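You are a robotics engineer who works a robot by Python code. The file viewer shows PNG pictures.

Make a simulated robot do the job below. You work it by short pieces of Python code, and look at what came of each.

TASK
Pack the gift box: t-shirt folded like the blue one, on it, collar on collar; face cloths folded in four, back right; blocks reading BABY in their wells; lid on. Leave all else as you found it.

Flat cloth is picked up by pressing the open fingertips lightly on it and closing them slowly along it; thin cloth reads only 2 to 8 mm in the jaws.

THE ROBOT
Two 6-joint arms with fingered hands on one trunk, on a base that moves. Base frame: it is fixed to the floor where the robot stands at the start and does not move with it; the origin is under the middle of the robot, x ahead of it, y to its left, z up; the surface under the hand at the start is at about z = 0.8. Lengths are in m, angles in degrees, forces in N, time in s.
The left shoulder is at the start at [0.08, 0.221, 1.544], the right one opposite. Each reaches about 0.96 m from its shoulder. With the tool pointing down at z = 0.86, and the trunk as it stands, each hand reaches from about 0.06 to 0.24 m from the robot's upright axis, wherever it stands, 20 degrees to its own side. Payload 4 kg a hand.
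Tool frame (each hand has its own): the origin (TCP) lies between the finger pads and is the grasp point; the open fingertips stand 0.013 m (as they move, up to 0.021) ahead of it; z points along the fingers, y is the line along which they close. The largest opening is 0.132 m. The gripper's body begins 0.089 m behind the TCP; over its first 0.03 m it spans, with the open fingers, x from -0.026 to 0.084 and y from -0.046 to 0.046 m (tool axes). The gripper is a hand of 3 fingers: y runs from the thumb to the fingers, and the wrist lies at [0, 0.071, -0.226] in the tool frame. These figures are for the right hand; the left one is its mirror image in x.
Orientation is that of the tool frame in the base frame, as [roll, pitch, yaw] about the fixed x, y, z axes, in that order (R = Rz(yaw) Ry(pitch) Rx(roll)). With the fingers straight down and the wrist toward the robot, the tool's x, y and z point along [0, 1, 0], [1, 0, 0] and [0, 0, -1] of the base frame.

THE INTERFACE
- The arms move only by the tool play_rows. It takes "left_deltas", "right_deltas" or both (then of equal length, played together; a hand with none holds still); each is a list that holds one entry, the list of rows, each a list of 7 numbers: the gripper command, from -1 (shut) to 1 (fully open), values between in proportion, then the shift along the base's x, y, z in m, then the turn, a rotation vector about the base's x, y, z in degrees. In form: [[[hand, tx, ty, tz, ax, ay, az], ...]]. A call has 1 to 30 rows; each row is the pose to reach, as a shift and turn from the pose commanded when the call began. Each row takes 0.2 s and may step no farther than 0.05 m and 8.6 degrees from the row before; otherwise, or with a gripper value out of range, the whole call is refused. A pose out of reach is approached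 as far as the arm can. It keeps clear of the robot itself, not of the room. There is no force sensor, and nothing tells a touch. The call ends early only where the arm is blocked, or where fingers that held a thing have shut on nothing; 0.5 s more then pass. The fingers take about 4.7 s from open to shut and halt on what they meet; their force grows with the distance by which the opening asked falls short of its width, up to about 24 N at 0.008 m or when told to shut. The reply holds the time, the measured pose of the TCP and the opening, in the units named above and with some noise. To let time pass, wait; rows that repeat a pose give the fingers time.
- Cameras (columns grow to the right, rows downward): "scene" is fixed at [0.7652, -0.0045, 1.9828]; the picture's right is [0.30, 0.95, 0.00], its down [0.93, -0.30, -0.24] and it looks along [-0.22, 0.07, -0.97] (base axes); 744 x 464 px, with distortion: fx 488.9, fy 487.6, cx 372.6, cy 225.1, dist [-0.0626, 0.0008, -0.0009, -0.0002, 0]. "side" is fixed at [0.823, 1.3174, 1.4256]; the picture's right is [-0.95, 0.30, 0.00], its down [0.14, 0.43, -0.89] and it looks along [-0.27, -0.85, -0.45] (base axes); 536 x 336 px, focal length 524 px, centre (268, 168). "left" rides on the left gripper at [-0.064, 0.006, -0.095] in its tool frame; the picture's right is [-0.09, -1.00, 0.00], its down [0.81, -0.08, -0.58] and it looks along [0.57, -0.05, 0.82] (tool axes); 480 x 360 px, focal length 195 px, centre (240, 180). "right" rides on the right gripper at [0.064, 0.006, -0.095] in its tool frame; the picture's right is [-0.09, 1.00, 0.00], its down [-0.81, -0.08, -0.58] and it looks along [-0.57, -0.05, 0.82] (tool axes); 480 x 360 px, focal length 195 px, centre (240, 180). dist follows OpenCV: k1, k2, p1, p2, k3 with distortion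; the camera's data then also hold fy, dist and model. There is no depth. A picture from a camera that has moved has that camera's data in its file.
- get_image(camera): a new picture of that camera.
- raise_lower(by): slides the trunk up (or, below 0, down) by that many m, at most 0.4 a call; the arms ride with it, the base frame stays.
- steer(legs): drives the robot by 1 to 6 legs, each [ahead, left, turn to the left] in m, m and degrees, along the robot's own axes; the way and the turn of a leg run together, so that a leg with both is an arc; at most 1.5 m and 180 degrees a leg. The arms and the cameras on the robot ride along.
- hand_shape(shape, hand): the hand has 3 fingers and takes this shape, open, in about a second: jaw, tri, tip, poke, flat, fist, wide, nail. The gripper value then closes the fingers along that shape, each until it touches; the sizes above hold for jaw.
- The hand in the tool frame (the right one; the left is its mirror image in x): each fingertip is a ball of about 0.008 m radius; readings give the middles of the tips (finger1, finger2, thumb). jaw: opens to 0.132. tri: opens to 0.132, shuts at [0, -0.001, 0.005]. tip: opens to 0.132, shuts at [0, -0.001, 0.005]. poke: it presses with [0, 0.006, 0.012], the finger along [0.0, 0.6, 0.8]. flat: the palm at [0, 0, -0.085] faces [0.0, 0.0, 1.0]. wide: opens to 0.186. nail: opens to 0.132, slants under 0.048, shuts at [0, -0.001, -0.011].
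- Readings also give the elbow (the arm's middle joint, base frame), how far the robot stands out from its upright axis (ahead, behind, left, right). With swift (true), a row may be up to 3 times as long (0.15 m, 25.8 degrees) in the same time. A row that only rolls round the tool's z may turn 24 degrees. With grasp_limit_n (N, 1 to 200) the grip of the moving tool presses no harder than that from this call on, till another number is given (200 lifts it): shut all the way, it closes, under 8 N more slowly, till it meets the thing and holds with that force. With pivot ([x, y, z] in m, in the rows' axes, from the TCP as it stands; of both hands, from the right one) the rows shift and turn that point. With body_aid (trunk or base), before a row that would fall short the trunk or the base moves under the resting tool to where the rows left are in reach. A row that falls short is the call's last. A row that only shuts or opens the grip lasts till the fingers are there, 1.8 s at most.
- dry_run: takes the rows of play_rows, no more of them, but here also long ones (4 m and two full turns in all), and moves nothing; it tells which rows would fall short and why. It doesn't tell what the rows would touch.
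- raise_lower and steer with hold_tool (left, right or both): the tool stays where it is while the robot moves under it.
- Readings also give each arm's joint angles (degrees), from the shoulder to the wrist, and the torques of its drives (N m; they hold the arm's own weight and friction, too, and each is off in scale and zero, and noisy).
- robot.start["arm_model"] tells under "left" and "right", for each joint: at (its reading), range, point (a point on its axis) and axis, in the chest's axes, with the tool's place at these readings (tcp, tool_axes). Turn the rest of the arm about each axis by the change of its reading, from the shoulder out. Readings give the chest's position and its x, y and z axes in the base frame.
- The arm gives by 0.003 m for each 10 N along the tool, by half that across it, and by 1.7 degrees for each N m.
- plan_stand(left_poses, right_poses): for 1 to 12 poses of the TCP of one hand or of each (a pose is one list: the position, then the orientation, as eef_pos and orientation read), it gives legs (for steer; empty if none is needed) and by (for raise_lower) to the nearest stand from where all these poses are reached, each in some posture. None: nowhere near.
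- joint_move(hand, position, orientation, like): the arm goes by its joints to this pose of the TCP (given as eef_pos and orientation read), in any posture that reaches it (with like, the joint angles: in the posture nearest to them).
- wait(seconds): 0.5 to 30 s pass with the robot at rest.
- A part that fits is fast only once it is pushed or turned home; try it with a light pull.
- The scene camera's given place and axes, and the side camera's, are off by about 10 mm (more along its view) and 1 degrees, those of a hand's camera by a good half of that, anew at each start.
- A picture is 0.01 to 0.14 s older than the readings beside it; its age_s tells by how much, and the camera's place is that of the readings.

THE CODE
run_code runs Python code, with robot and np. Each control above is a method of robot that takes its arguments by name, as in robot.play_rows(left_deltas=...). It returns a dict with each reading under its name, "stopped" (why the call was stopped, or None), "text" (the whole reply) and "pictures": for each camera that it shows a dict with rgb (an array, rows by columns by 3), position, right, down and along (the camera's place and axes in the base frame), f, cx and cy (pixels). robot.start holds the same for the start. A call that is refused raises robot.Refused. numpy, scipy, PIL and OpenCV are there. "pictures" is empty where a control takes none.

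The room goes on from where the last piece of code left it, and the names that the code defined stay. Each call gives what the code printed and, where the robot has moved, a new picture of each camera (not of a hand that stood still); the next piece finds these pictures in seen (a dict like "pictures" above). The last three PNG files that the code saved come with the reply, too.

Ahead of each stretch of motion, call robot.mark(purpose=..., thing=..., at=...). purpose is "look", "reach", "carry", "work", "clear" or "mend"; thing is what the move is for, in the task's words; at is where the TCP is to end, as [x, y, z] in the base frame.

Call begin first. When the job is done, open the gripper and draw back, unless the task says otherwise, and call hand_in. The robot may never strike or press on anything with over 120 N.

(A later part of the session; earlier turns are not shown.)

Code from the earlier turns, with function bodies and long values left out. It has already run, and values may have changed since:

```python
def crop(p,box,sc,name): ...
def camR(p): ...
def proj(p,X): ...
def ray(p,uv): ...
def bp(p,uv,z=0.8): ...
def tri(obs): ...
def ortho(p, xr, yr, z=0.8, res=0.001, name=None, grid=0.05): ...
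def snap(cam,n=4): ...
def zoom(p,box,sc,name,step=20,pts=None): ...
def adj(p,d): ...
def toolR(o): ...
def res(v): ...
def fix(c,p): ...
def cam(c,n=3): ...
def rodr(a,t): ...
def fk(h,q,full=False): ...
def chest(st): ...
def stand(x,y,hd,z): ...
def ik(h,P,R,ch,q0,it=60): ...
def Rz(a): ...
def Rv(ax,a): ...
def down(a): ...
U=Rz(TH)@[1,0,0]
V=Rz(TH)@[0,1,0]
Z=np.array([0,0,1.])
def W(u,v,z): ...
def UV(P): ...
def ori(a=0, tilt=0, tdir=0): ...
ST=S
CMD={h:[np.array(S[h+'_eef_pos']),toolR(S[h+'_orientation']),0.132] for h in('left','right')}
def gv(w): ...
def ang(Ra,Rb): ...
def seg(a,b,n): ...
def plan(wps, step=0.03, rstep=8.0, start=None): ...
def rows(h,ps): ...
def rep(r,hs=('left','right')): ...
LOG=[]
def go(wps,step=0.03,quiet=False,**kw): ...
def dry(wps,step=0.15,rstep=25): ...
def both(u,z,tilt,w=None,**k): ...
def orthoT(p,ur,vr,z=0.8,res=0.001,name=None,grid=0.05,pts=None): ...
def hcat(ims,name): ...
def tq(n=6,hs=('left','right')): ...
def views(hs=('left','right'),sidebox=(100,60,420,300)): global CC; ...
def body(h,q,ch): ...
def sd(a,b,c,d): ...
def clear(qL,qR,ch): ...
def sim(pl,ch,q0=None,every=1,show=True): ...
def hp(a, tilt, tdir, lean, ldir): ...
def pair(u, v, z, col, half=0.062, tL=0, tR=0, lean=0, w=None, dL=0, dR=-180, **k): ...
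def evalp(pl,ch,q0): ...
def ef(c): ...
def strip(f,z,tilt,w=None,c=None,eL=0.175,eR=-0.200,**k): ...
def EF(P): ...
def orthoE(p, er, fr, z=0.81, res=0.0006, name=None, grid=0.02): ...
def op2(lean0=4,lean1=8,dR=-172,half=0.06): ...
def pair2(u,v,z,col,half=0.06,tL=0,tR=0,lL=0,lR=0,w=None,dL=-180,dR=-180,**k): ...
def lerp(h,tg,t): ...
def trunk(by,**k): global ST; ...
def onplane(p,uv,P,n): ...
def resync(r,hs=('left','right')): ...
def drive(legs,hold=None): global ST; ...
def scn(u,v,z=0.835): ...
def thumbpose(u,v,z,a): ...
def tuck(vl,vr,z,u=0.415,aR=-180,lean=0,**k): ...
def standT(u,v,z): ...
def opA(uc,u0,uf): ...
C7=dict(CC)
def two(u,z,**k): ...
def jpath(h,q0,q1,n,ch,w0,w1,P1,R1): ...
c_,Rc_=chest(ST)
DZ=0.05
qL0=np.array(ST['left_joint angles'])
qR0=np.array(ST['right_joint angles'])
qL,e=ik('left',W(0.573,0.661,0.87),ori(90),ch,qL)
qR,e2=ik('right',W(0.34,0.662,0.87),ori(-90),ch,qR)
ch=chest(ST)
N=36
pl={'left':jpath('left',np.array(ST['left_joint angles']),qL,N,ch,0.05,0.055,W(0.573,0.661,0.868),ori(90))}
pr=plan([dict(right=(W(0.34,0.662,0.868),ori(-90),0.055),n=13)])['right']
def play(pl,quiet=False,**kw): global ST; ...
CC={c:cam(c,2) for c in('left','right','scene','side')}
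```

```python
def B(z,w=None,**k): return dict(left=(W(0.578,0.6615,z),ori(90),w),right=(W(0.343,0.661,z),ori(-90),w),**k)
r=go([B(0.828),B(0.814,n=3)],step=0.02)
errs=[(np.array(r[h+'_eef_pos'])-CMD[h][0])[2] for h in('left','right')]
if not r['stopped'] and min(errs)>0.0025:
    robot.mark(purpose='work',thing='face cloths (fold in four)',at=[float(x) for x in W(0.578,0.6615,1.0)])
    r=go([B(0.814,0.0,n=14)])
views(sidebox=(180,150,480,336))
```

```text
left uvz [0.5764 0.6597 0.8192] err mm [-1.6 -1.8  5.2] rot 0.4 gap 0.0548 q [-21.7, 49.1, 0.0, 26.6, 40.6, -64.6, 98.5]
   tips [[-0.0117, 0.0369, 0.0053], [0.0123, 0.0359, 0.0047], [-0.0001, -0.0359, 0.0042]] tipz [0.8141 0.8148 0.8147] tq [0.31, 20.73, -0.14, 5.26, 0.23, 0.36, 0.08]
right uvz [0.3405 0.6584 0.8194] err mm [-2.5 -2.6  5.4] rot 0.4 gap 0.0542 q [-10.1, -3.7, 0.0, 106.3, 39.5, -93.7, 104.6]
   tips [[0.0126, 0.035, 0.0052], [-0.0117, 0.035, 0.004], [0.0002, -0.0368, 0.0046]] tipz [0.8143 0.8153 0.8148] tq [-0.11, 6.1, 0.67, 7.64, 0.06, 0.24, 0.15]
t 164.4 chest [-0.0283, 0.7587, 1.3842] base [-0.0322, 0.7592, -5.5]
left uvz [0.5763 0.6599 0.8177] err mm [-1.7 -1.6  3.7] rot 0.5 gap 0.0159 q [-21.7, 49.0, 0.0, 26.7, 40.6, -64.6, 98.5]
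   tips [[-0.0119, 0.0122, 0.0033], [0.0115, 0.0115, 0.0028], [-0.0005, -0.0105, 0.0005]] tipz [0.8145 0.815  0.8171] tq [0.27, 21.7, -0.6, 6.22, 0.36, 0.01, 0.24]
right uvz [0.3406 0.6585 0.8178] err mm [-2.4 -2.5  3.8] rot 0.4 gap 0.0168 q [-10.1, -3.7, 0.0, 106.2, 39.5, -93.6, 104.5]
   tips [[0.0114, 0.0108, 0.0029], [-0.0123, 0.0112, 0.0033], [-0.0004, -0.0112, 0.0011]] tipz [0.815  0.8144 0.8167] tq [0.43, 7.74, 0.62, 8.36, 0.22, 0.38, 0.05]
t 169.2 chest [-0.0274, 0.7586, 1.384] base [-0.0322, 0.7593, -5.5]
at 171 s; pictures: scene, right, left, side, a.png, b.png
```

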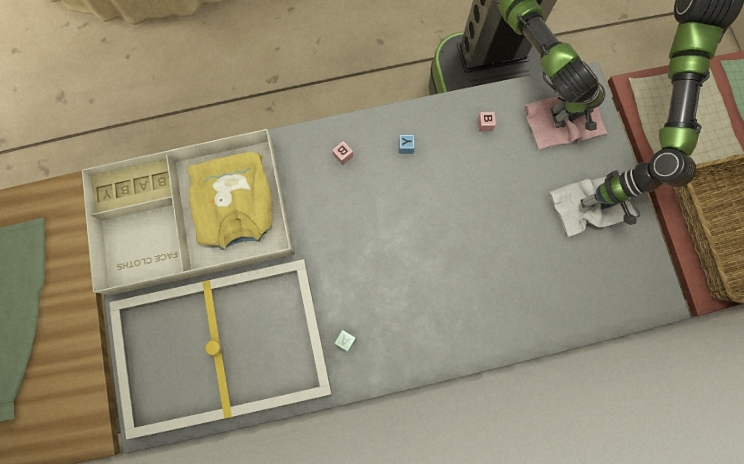

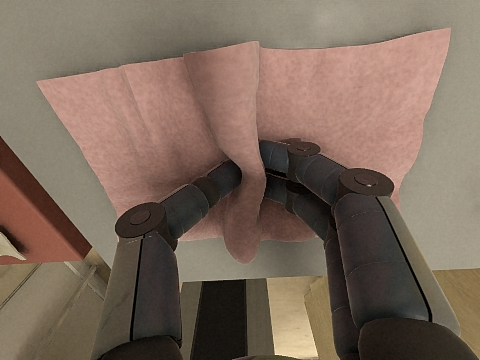

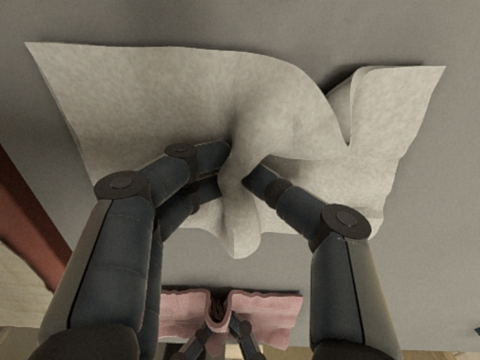

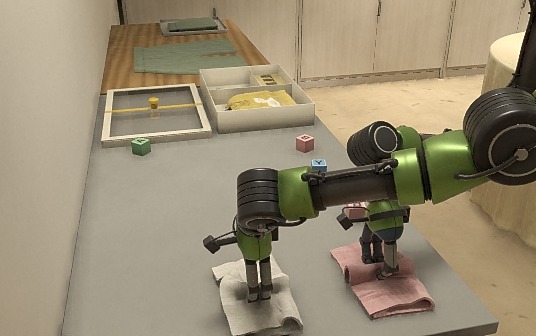

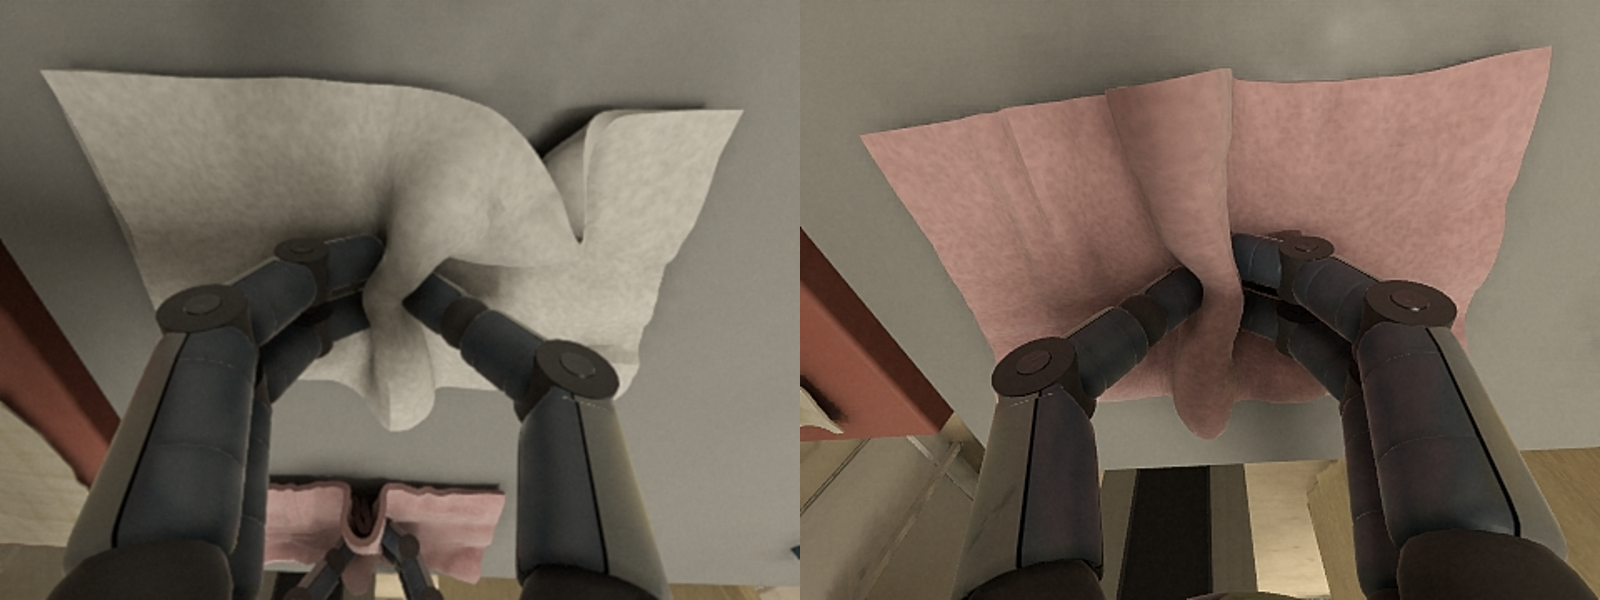

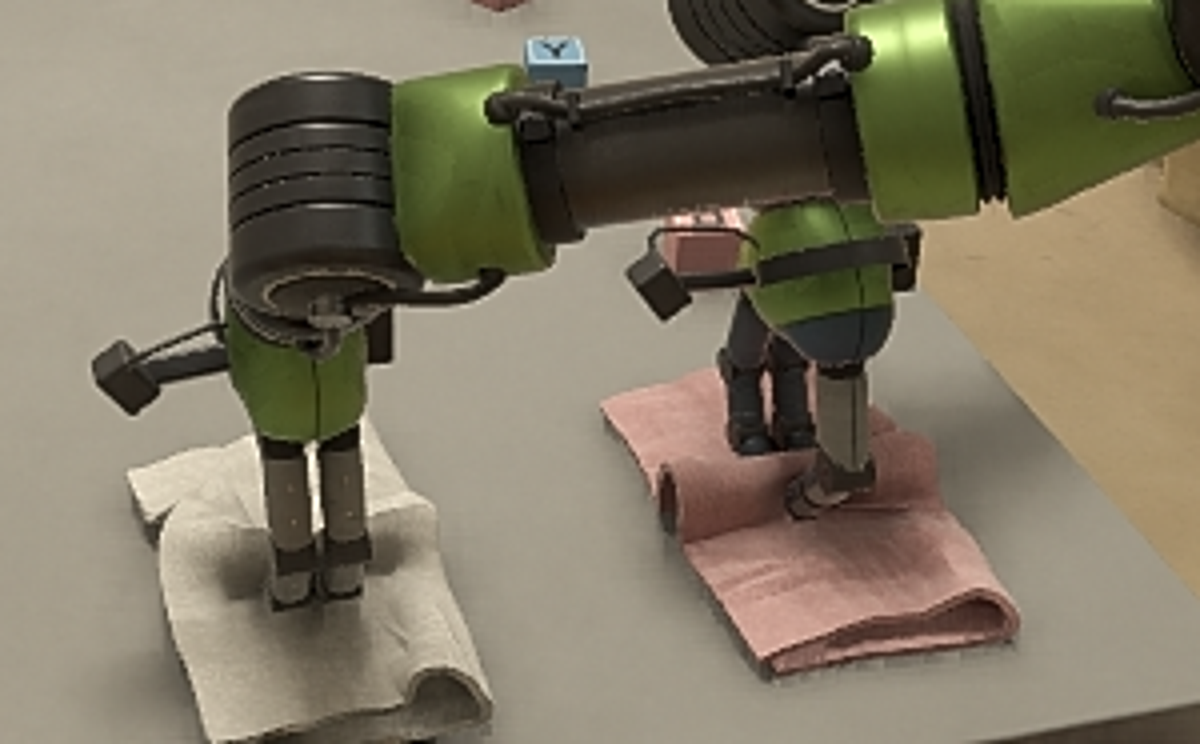

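```python
r=go([B(0.84)],step=0.013,quiet=True)
r=trunk(0.165)
views(sidebox=(180,80,480,336))
```

```text
left uvz [0.5759 0.6603 1.0062] err mm [-2.1 -1.2  1.2] rot 0.5 gap 0.0151 q [-21.7, 45.3, 0.0, 37.9, 38.6, -70.5, 103.7]
   tips [[-0.0121, 0.0115, 0.0032], [0.0118, 0.0115, 0.0047], [-0.0005, -0.0105, 0.0005]] tipz [1.003  1.0016 1.0056] tq [1.96, 23.49, -0.08, 7.69, 0.44, 0.01, 0.23]
right uvz [0.3409 0.6584 1.0055] err mm [-2.1 -2.6  0.5] rot 0.3 gap 0.0165 q [-10.2, -3.3, 0.0, 109.7, 39.7, -96.6, 107.1]
   tips [[0.0114, 0.0108, 0.0029], [-0.0123, 0.0112, 0.0033], [0.0003, -0.0114, 0.0008]] tipz [1.0026 1.0021 1.0047] tq [0.18, 10.49, 0.59, 11.6, 0.43, 0.37, 0.12]
t 178.0 chest [-0.0263, 0.7581, 1.5486] base [-0.0322, 0.7592, -5.5]
at 179 s; pictures: scene, right, left, side, a.png, b.png
```

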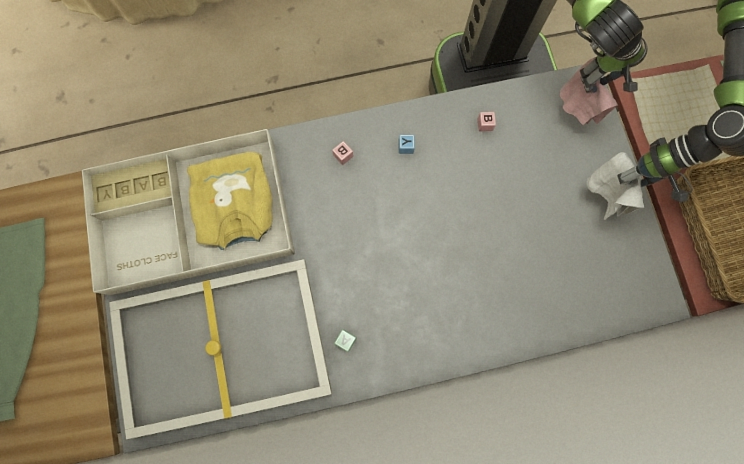

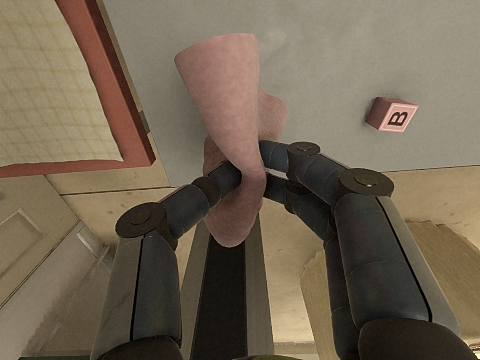

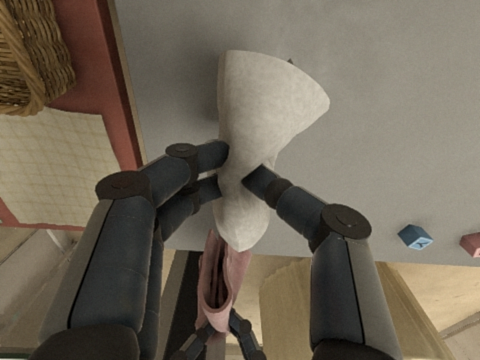

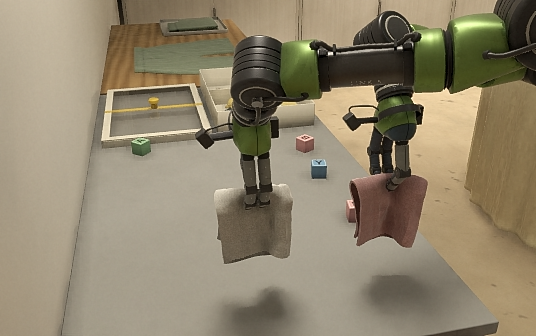

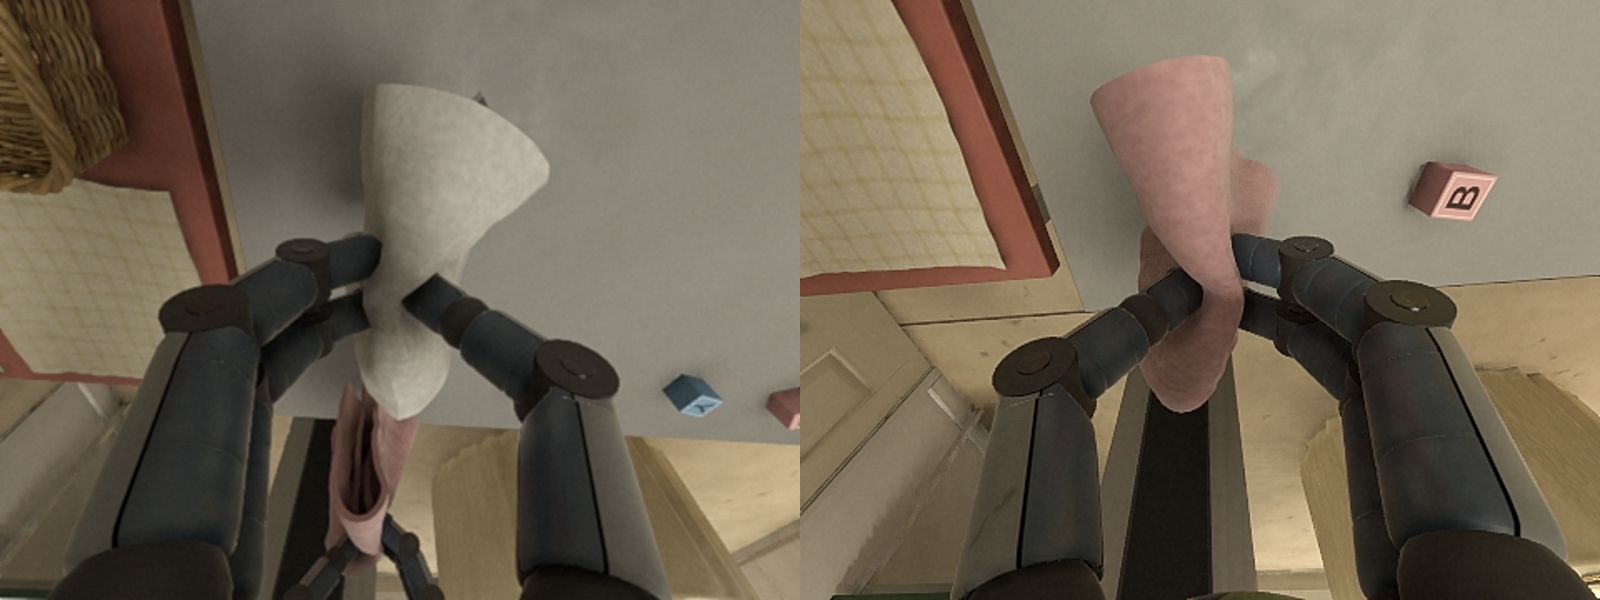

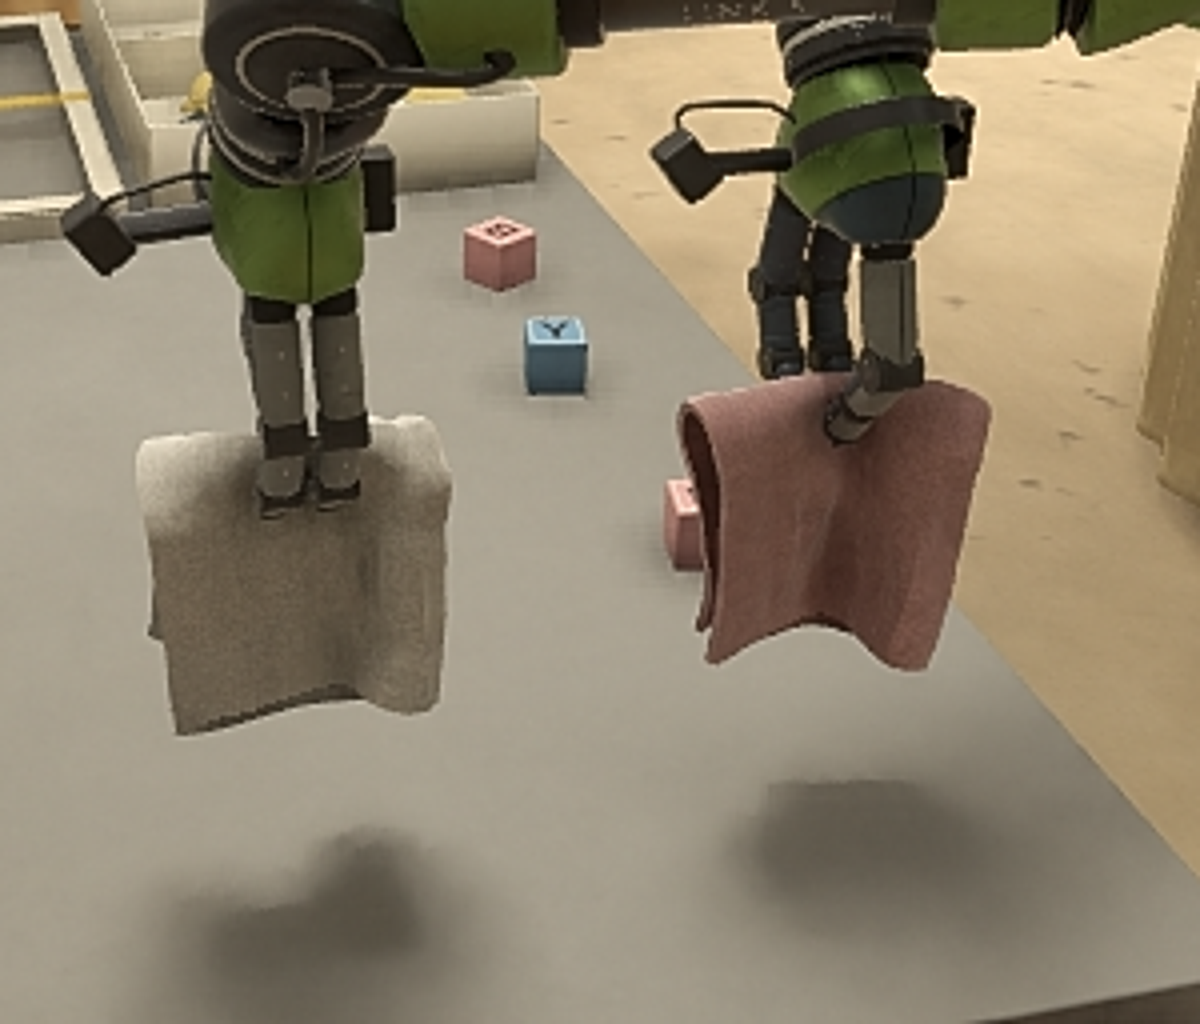

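```python
for dv in(0.0,0.03): print(UV(onplane(CC['side'],[(409,247.5),(358,246),(224.5,264),(285,258.5)],W(0,0.66+dv,0),V)))
bu=UV(np.r_[ST['robot x, y, heading'][:2],0]);hd=ST['robot x, y, heading'][2]
def legto(u,v):
    x,y,hd=ST['robot x, y, heading'];d=Rz(-hd)@(W(u,v,0)-[x,y,0]);return [[float(d[0]),float(d[1]),0.0]]
print(legto(-0.095,-0.33))
for zc in(1.549,1.50,1.46):
    ch=standT(-0.095,-0.33,zc)
    for h,a,q0 in(('left',90,[-30,20,0,70,40,-80,120]),('right',-90,[0,0,0,100,40,-90,100])):
        print(zc,h,[(lambda q,e:(int(q[3]),int(q[5]),round(e,3)))(*ik(h,W(0.43,v,z),ori(a),ch,q0)) for v,z in((-0.41,1.0),(-0.545,0.96),(-0.545,0.91),(-0.43,0.82))])
```

```text
[[0.2871 0.66   0.8604]
 [0.3884 0.66   0.8809]
 [0.6283 0.66   0.8847]
 [0.5228 0.66   0.8774]]
[[0.3052 0.69   0.8842]
 [0.4023 0.69   0.9038]
 [0.632  0.69   0.9075]
 [0.531  0.69   0.9005]]
[[0.0155916159852236, -1.0842262785823622, 0.0]]
1.549 left [(81, -80, np.float64(0.0)), (51, -61, np.float64(0.0)), (34, -51, np.float64(0.0)), (26, -48, np.float64(0.0))]
1.549 right [(91, -93, np.float64(0.0)), (85, -99, np.float64(0.0)), (76, -93, np.float64(0.0)), (54, -70, np.float64(0.0))]
1.5 left [(87, -87, np.float64(0.0)), (61, -69, np.float64(0.0)), (51, -61, np.float64(0.0)), (50, -59, np.float64(0.0))]
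1.5 right [(98, -99, np.float64(0.0)), (93, -105, np.float64(0.0)), (85, -99, np.float64(0.0)), (67, -78, np.float64(0.0))]
1.46 left [(92, -92, np.float64(0.0)), (68, -74, np.float64(0.0)), (60, -67, np.float64(0.0)), (61, -66, np.float64(0.0))]
1.46 right [(102, -104, np.float64(0.0)), (98, -110, np.float64(0.0)), (91, -104, np.float64(0.0)), (76, -83, np.float64(0.0))]
at 179 s; pictures: none, as the robot has not moved
```

```python
robot.mark(purpose='carry',thing='face cloths to the back right compartment',at=[float(x) for x in W(0.43,-0.43,0.825)])
w=[dict(left=(W(0.50,0.80,1.028),ori(90),None),right=(W(0.42,0.57,1.022),ori(-90),None))]
sim(plan(w,0.04),chest(ST),every=2)
r=go(w,step=0.022,quiet=True)
if not r['stopped']:
    r=drive(legto(-0.095,-0.33))
    print(UV(np.r_[r['robot x, y, heading'][:2],0]))
    views(sidebox=(150,0,350,160))
```

```text
0  l [-19, 39, 49, 38, -76, 105] e0.000 dq11 r [-7, 0, 107, 40, -99, 105] e0.000 dq3 (np.float64(0.085), 5, 6)
2  l [-15, 29, 68, 38, -85, 107] e0.000 dq8 r [-2, 4, 103, 41, -102, 102] e0.000 dq3 (np.float64(0.091), 5, 6)
4  l [-10, 22, 81, 39, -93, 107] e0.000 dq6 r [3, 9, 98, 42, -105, 98] e0.000 dq3 (np.float64(0.122), 7, 7)
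worst 0.0002 clear (np.float64(0.077), 5, 6)
left uvz [ 0.4858 -0.2957  1.0308] err mm [-7.1  2.4  2.8] rot 0.5 gap 0.0151 q [-10.8, 21.2, 0.0, 82.8, 38.7, -93.4, 108.2]
   tips [[-0.0121, 0.0115, 0.0032], [0.0118, 0.0115, 0.0047], [-0.0005, -0.0105, 0.0005]] tipz [1.0276 1.0262 1.0302] tq [0.15, 15.91, -0.26, 8.37, 0.39, 0.15, 0.16]
right uvz [ 0.4027 -0.526   1.0237] err mm [-6.6  0.7  1.7] rot 0.4 gap 0.0165 q [3.6, 8.3, 0.0, 99.4, 41.9, -106.2, 97.7]
   tips [[0.0114, 0.0108, 0.0029], [-0.0123, 0.0112, 0.0033], [0.0003, -0.0114, 0.0008]] tipz [1.0209 1.0203 1.0229] tq [0.74, 15.91, 0.61, 11.34, 0.38, 0.33, 0.15]
t 187.4 chest [-0.1236, -0.3236, 1.5486] base [-0.1253, -0.3256, -6.4]
[-0.0994 -0.3344  0.    ]
at 189 s; pictures: scene, right, left, side, a.png, b.png
```

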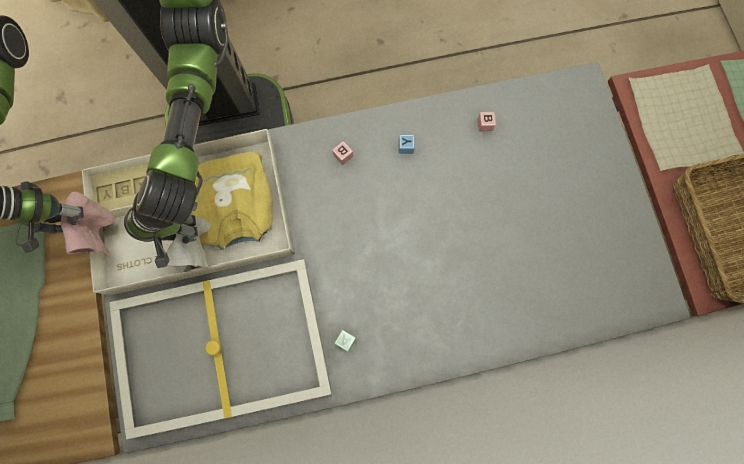

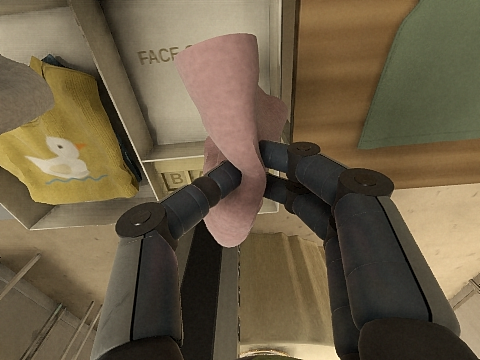

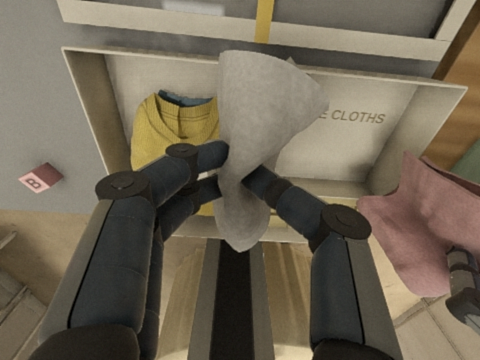

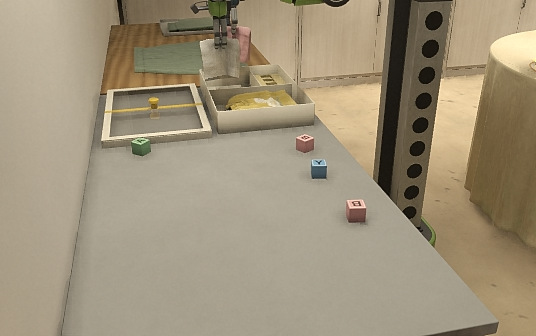

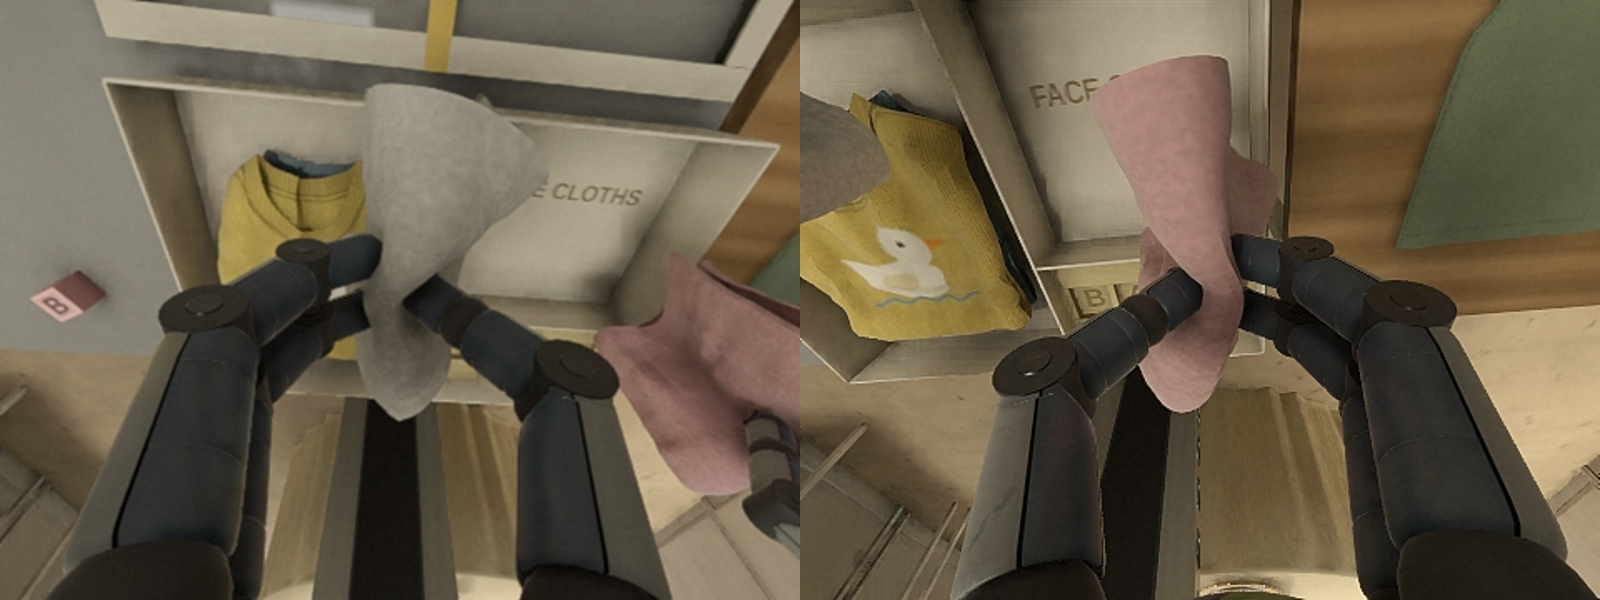

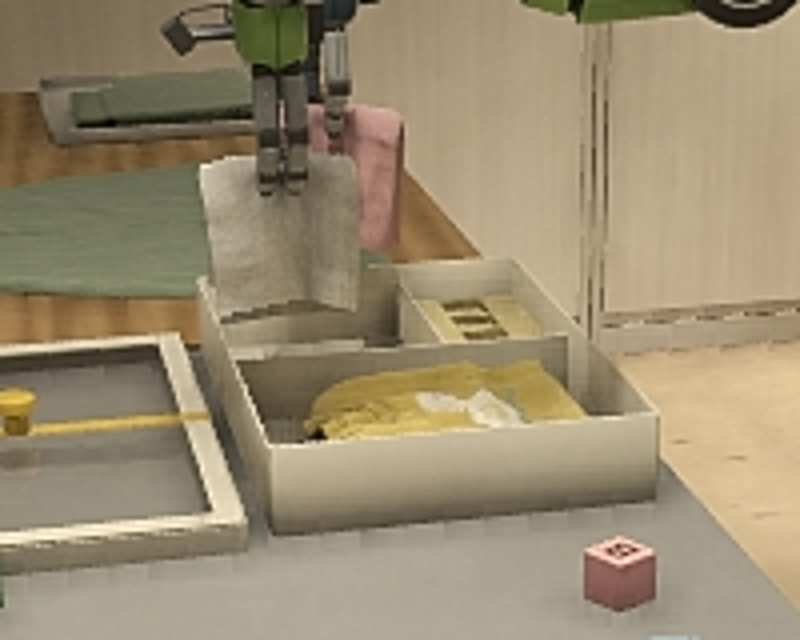

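```python
C8=dict(CC)
def resync(r=None,hs=('left','right')):
    r=r or ST
    for h in hs: CMD[h][0]=np.array(r[h+'_eef_pos']); CMD[h][1]=toolR(r[h+'_orientation'])
resync()
zoom(CC['left'],(0,0,480,260),3.2,'a.png');zoom(CC['right'],(0,0,320,260),4,'b.png')
print('left: FL,FR',UV(bp(CC['left'],[(62,47),(467,87)],0.872)))
print('scene: FL,FR,NR,NL',UV(bp(C7['scene'],[(289,248.5),(93.2,291.2),(81.8,169.8),(268.5,129.5)],0.872)))
print('right: NL',UV(bp(CC['right'],(30,229),0.872)),'div/sd',UV(bp(CC['right'],(143,161),0.861)),'NR',UV(bp(CC['right'],(279,212),0.872)))
hcat([orthoT(CC[h],(0.18,0.58),(-0.62,-0.07),0.872,0.0007,None,grid=0.05) for h in('left','right')],'c.png')
```

```text
left: FL,FR [[ 0.5279 -0.1002  0.872 ]
 [ 0.5293 -0.5662  0.872 ]]
scene: FL,FR,NR,NL [[ 0.532  -0.1022  0.872 ]
 [ 0.5302 -0.567   0.872 ]
 [ 0.2255 -0.5667  0.872 ]
 [ 0.2285 -0.0967  0.872 ]]
right: NL [ 0.2262 -0.1078  0.872 ] div/sd [ 0.3389 -0.3687  0.861 ] NR [ 0.2218 -0.5721  0.872 ]
at 189 s; pictures: a.png, b.png, c.png
```

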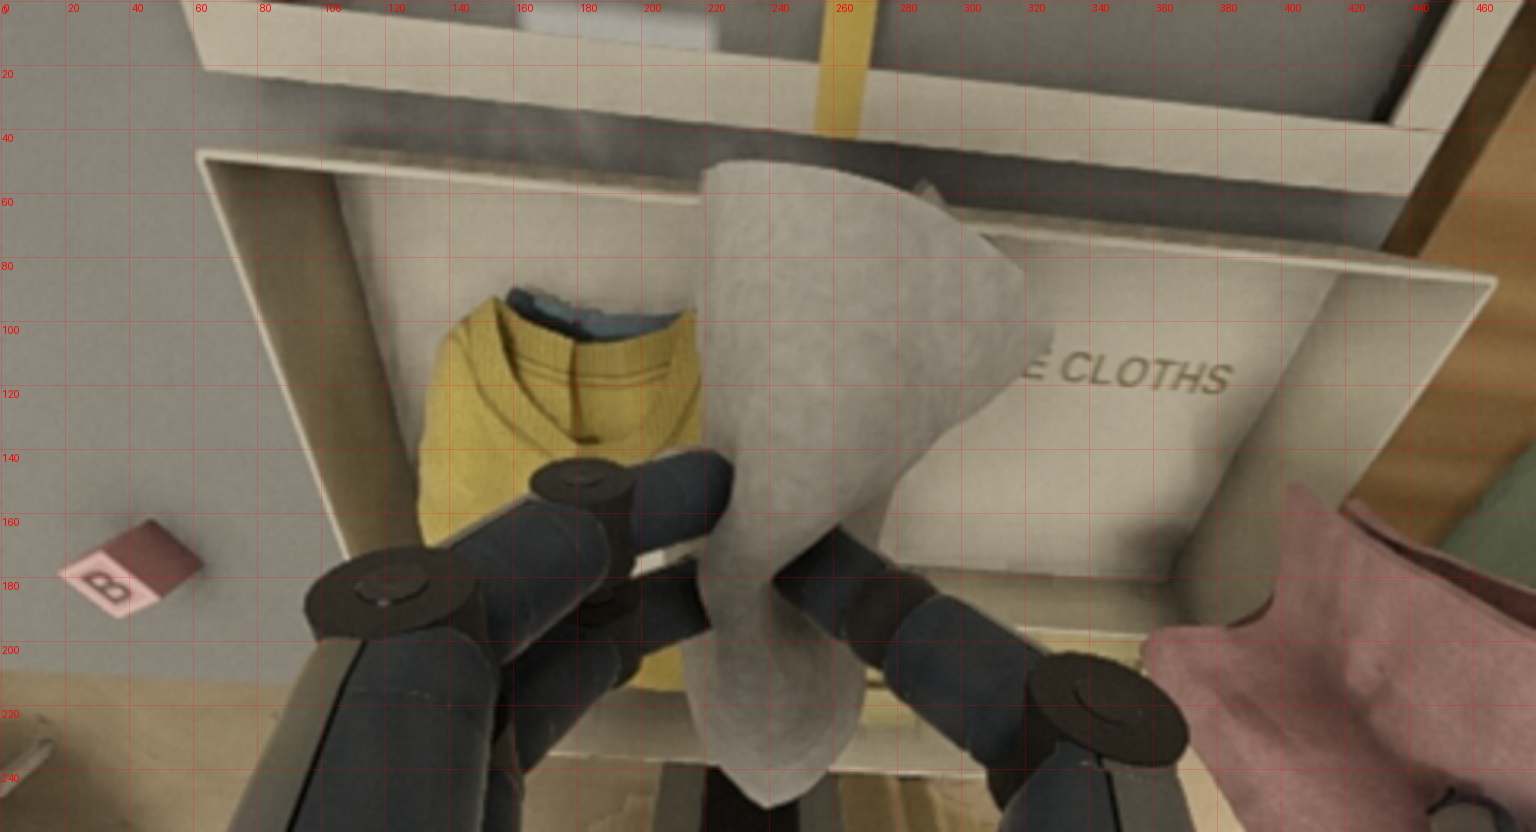

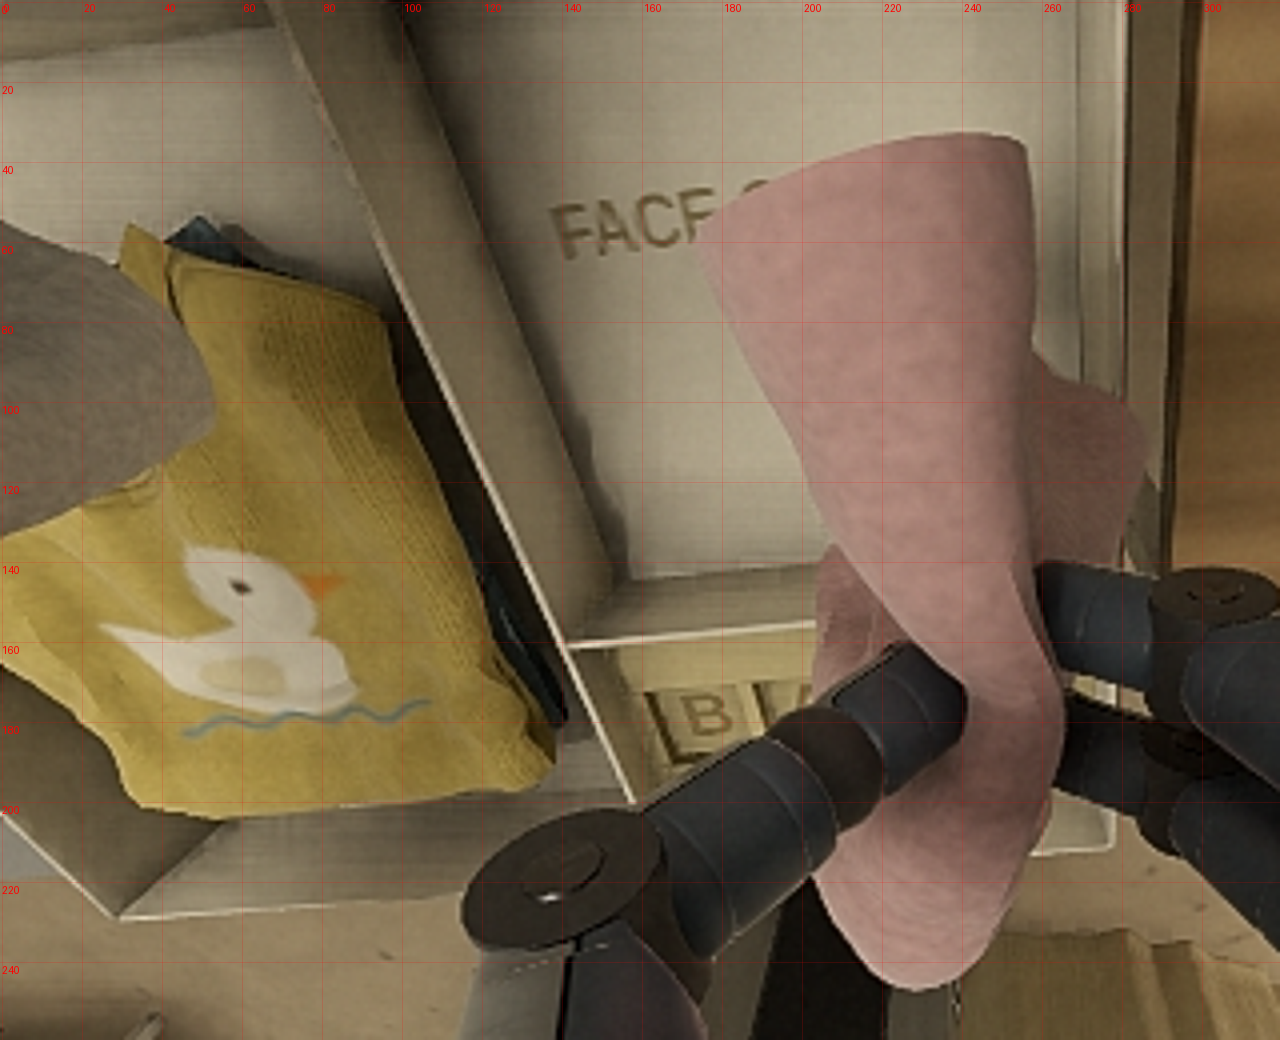

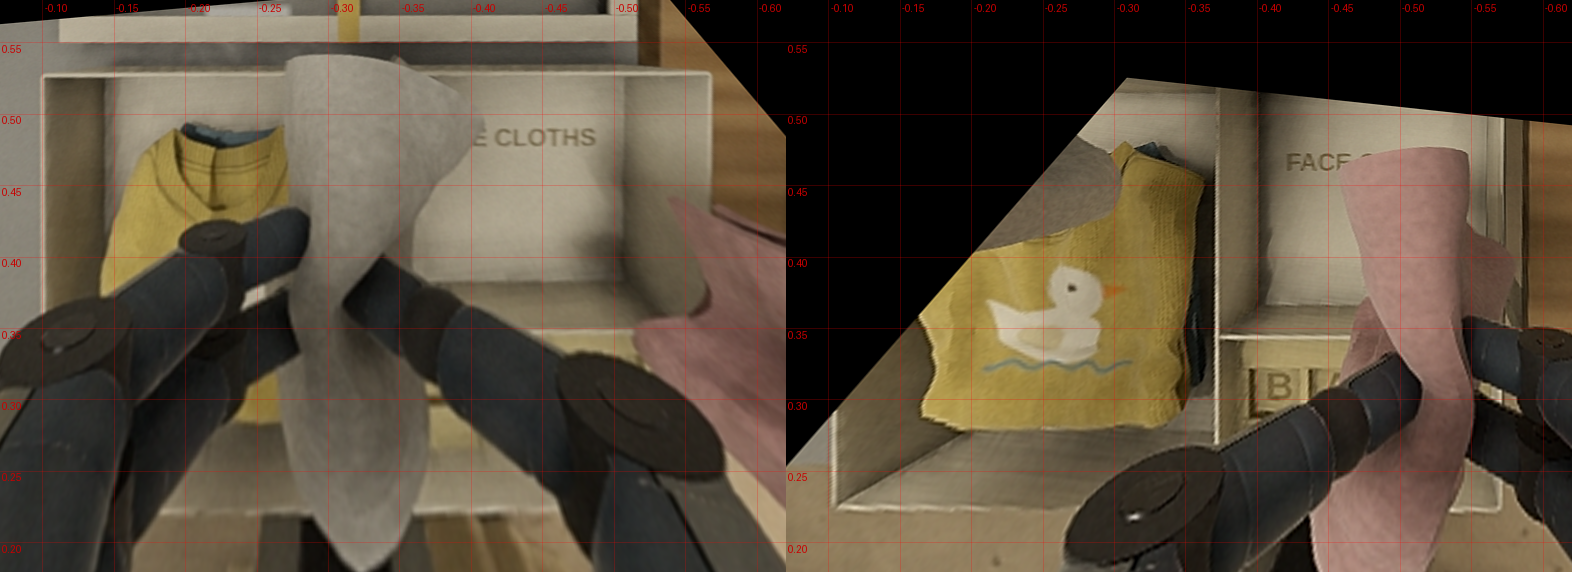

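```python
def Rp(v,z,w=None,u=0.433,**k): return dict(right=(W(u,v,z),ori(-90),w),**k)
p1=[Rp(-0.59,1.01),Rp(-0.615,0.995),Rp(-0.612,0.968),Rp(-0.565,0.952),Rp(-0.512,0.912)]
p2=[Rp(-0.465,0.862),Rp(-0.44,0.84),Rp(-0.428,0.828)]
sim(plan(p1+p2,0.04),chest(ST),every=2)
robot.mark(purpose='carry',thing='pink face cloth',at=[float(x) for x in W(0.433,-0.428,0.828)])
r=go(p1,step=0.016)
views(('right',),sidebox=(150,0,350,160));zoom(CC['scene'],(30,160,230,310),5,'c.png',step=0)
```

```text
0  r [7, 12, 94, 42, -107, 93] e0.000 dq6 (np.float64(0.145), 7, 7)
2  r [14, 16, 84, 41, -108, 85] e0.000 dq4 (np.float64(0.198), 7, 7)
4  r [11, 14, 80, 40, -102, 83] e0.000 dq3 (np.float64(0.178), 7, 5)
6  r [5, 13, 77, 40, -95, 85] e0.000 dq5 (np.float64(0.134), 7, 5)
8  r [-1, 14, 68, 40, -85, 85] e0.000 dq5 (np.float64(0.106), 7, 5)
10  r [-7, 18, 55, 42, -73, 83] e0.000 dq7 (np.float64(0.092), 7, 3)
11  r [-9, 19, 51, 43, -70, 82] e0.000 dq4 (np.float64(0.081), 7, 3)
worst 0.0 clear (np.float64(0.081), 7, 3)
right uvz [ 0.4327 -0.5128  0.912 ] err mm [-0.3 -0.8  0. ] rot 0.2 gap 0.0165 q [1.5, 12.6, 0.0, 75.1, 40.0, -90.1, 85.8]
   tips [[0.0114, 0.0108, 0.0029], [-0.0123, 0.0112, 0.0033], [0.0003, -0.0114, 0.0008]] tipz [0.9091 0.9086 0.9112] tq [0.07, 17.49, 0.75, 11.38, 0.5, 0.36, 0.14]
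t 193.8 chest [-0.1238, -0.325, 1.5486] base [-0.1253, -0.3257, -6.4]
at 194 s; pictures: scene, right, side, a.png, b.png, c.png
```

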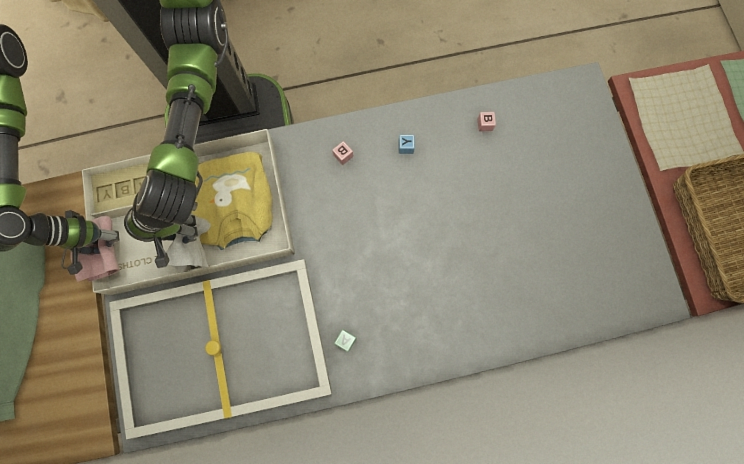

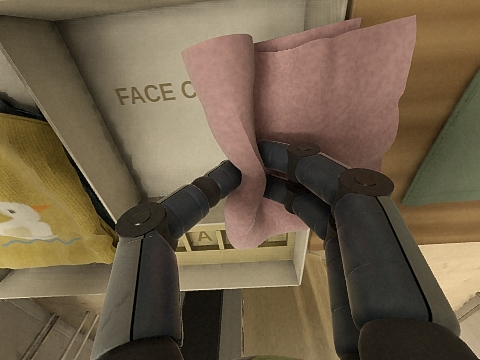

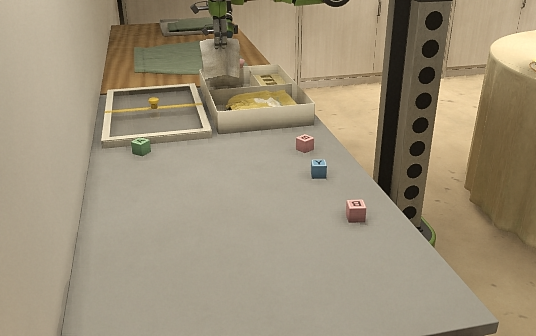

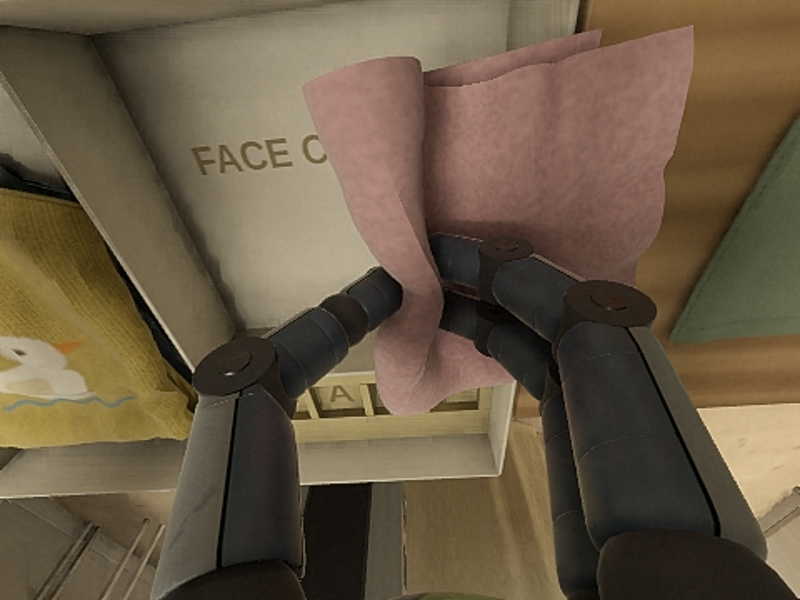

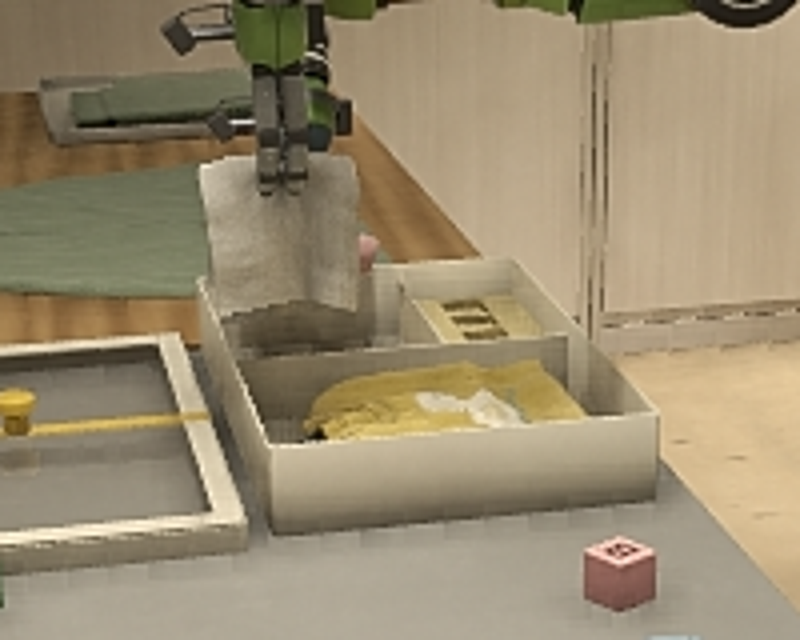

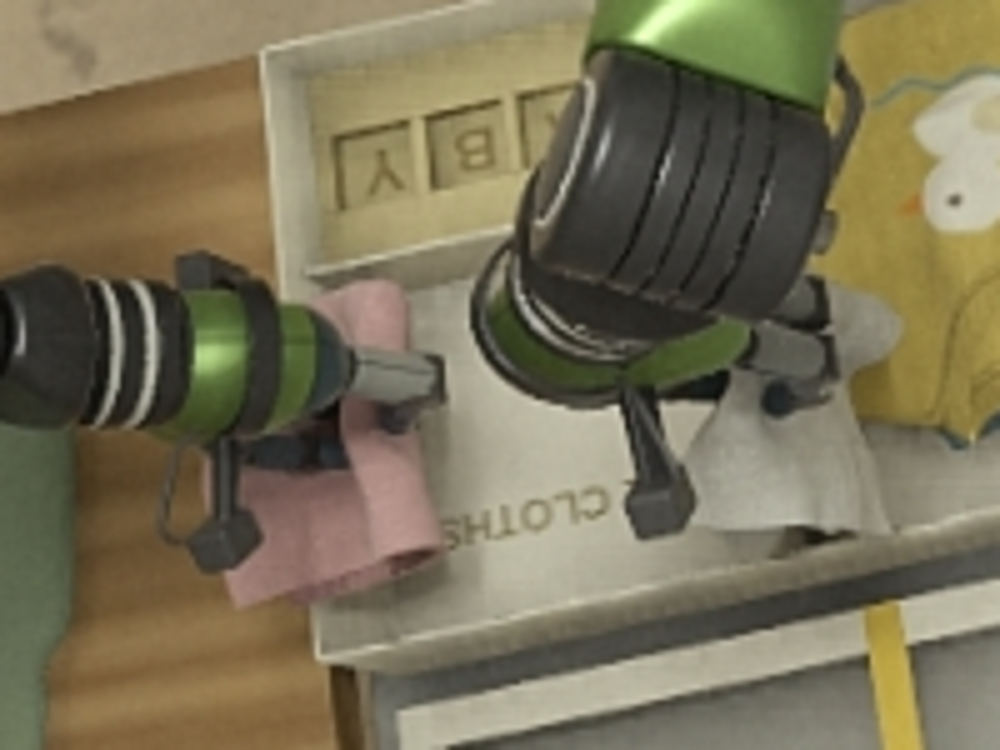

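```python
r=go(p2,step=0.012)
views(('right',),sidebox=(150,0,350,160));zoom(CC['scene'],(30,160,230,310),5,'c.png',step=0)
```

```text
right uvz [ 0.4334 -0.4292  0.8293] err mm [ 0.4 -1.2  1.3] rot 0.2 gap 0.0165 q [-8.9, 17.9, 0.0, 53.1, 42.5, -70.7, 82.5]
   tips [[0.0114, 0.0108, 0.0029], [-0.0123, 0.0112, 0.0033], [0.0003, -0.0114, 0.0008]] tipz [0.8264 0.8259 0.8285] tq [-0.51, 18.36, 0.79, 9.1, 0.57, 0.24, 0.13]
t 196.8 chest [-0.1241, -0.3249, 1.5486] base [-0.1253, -0.3257, -6.4]
at 198 s; pictures: scene, right, side, a.png, b.png, c.png
```

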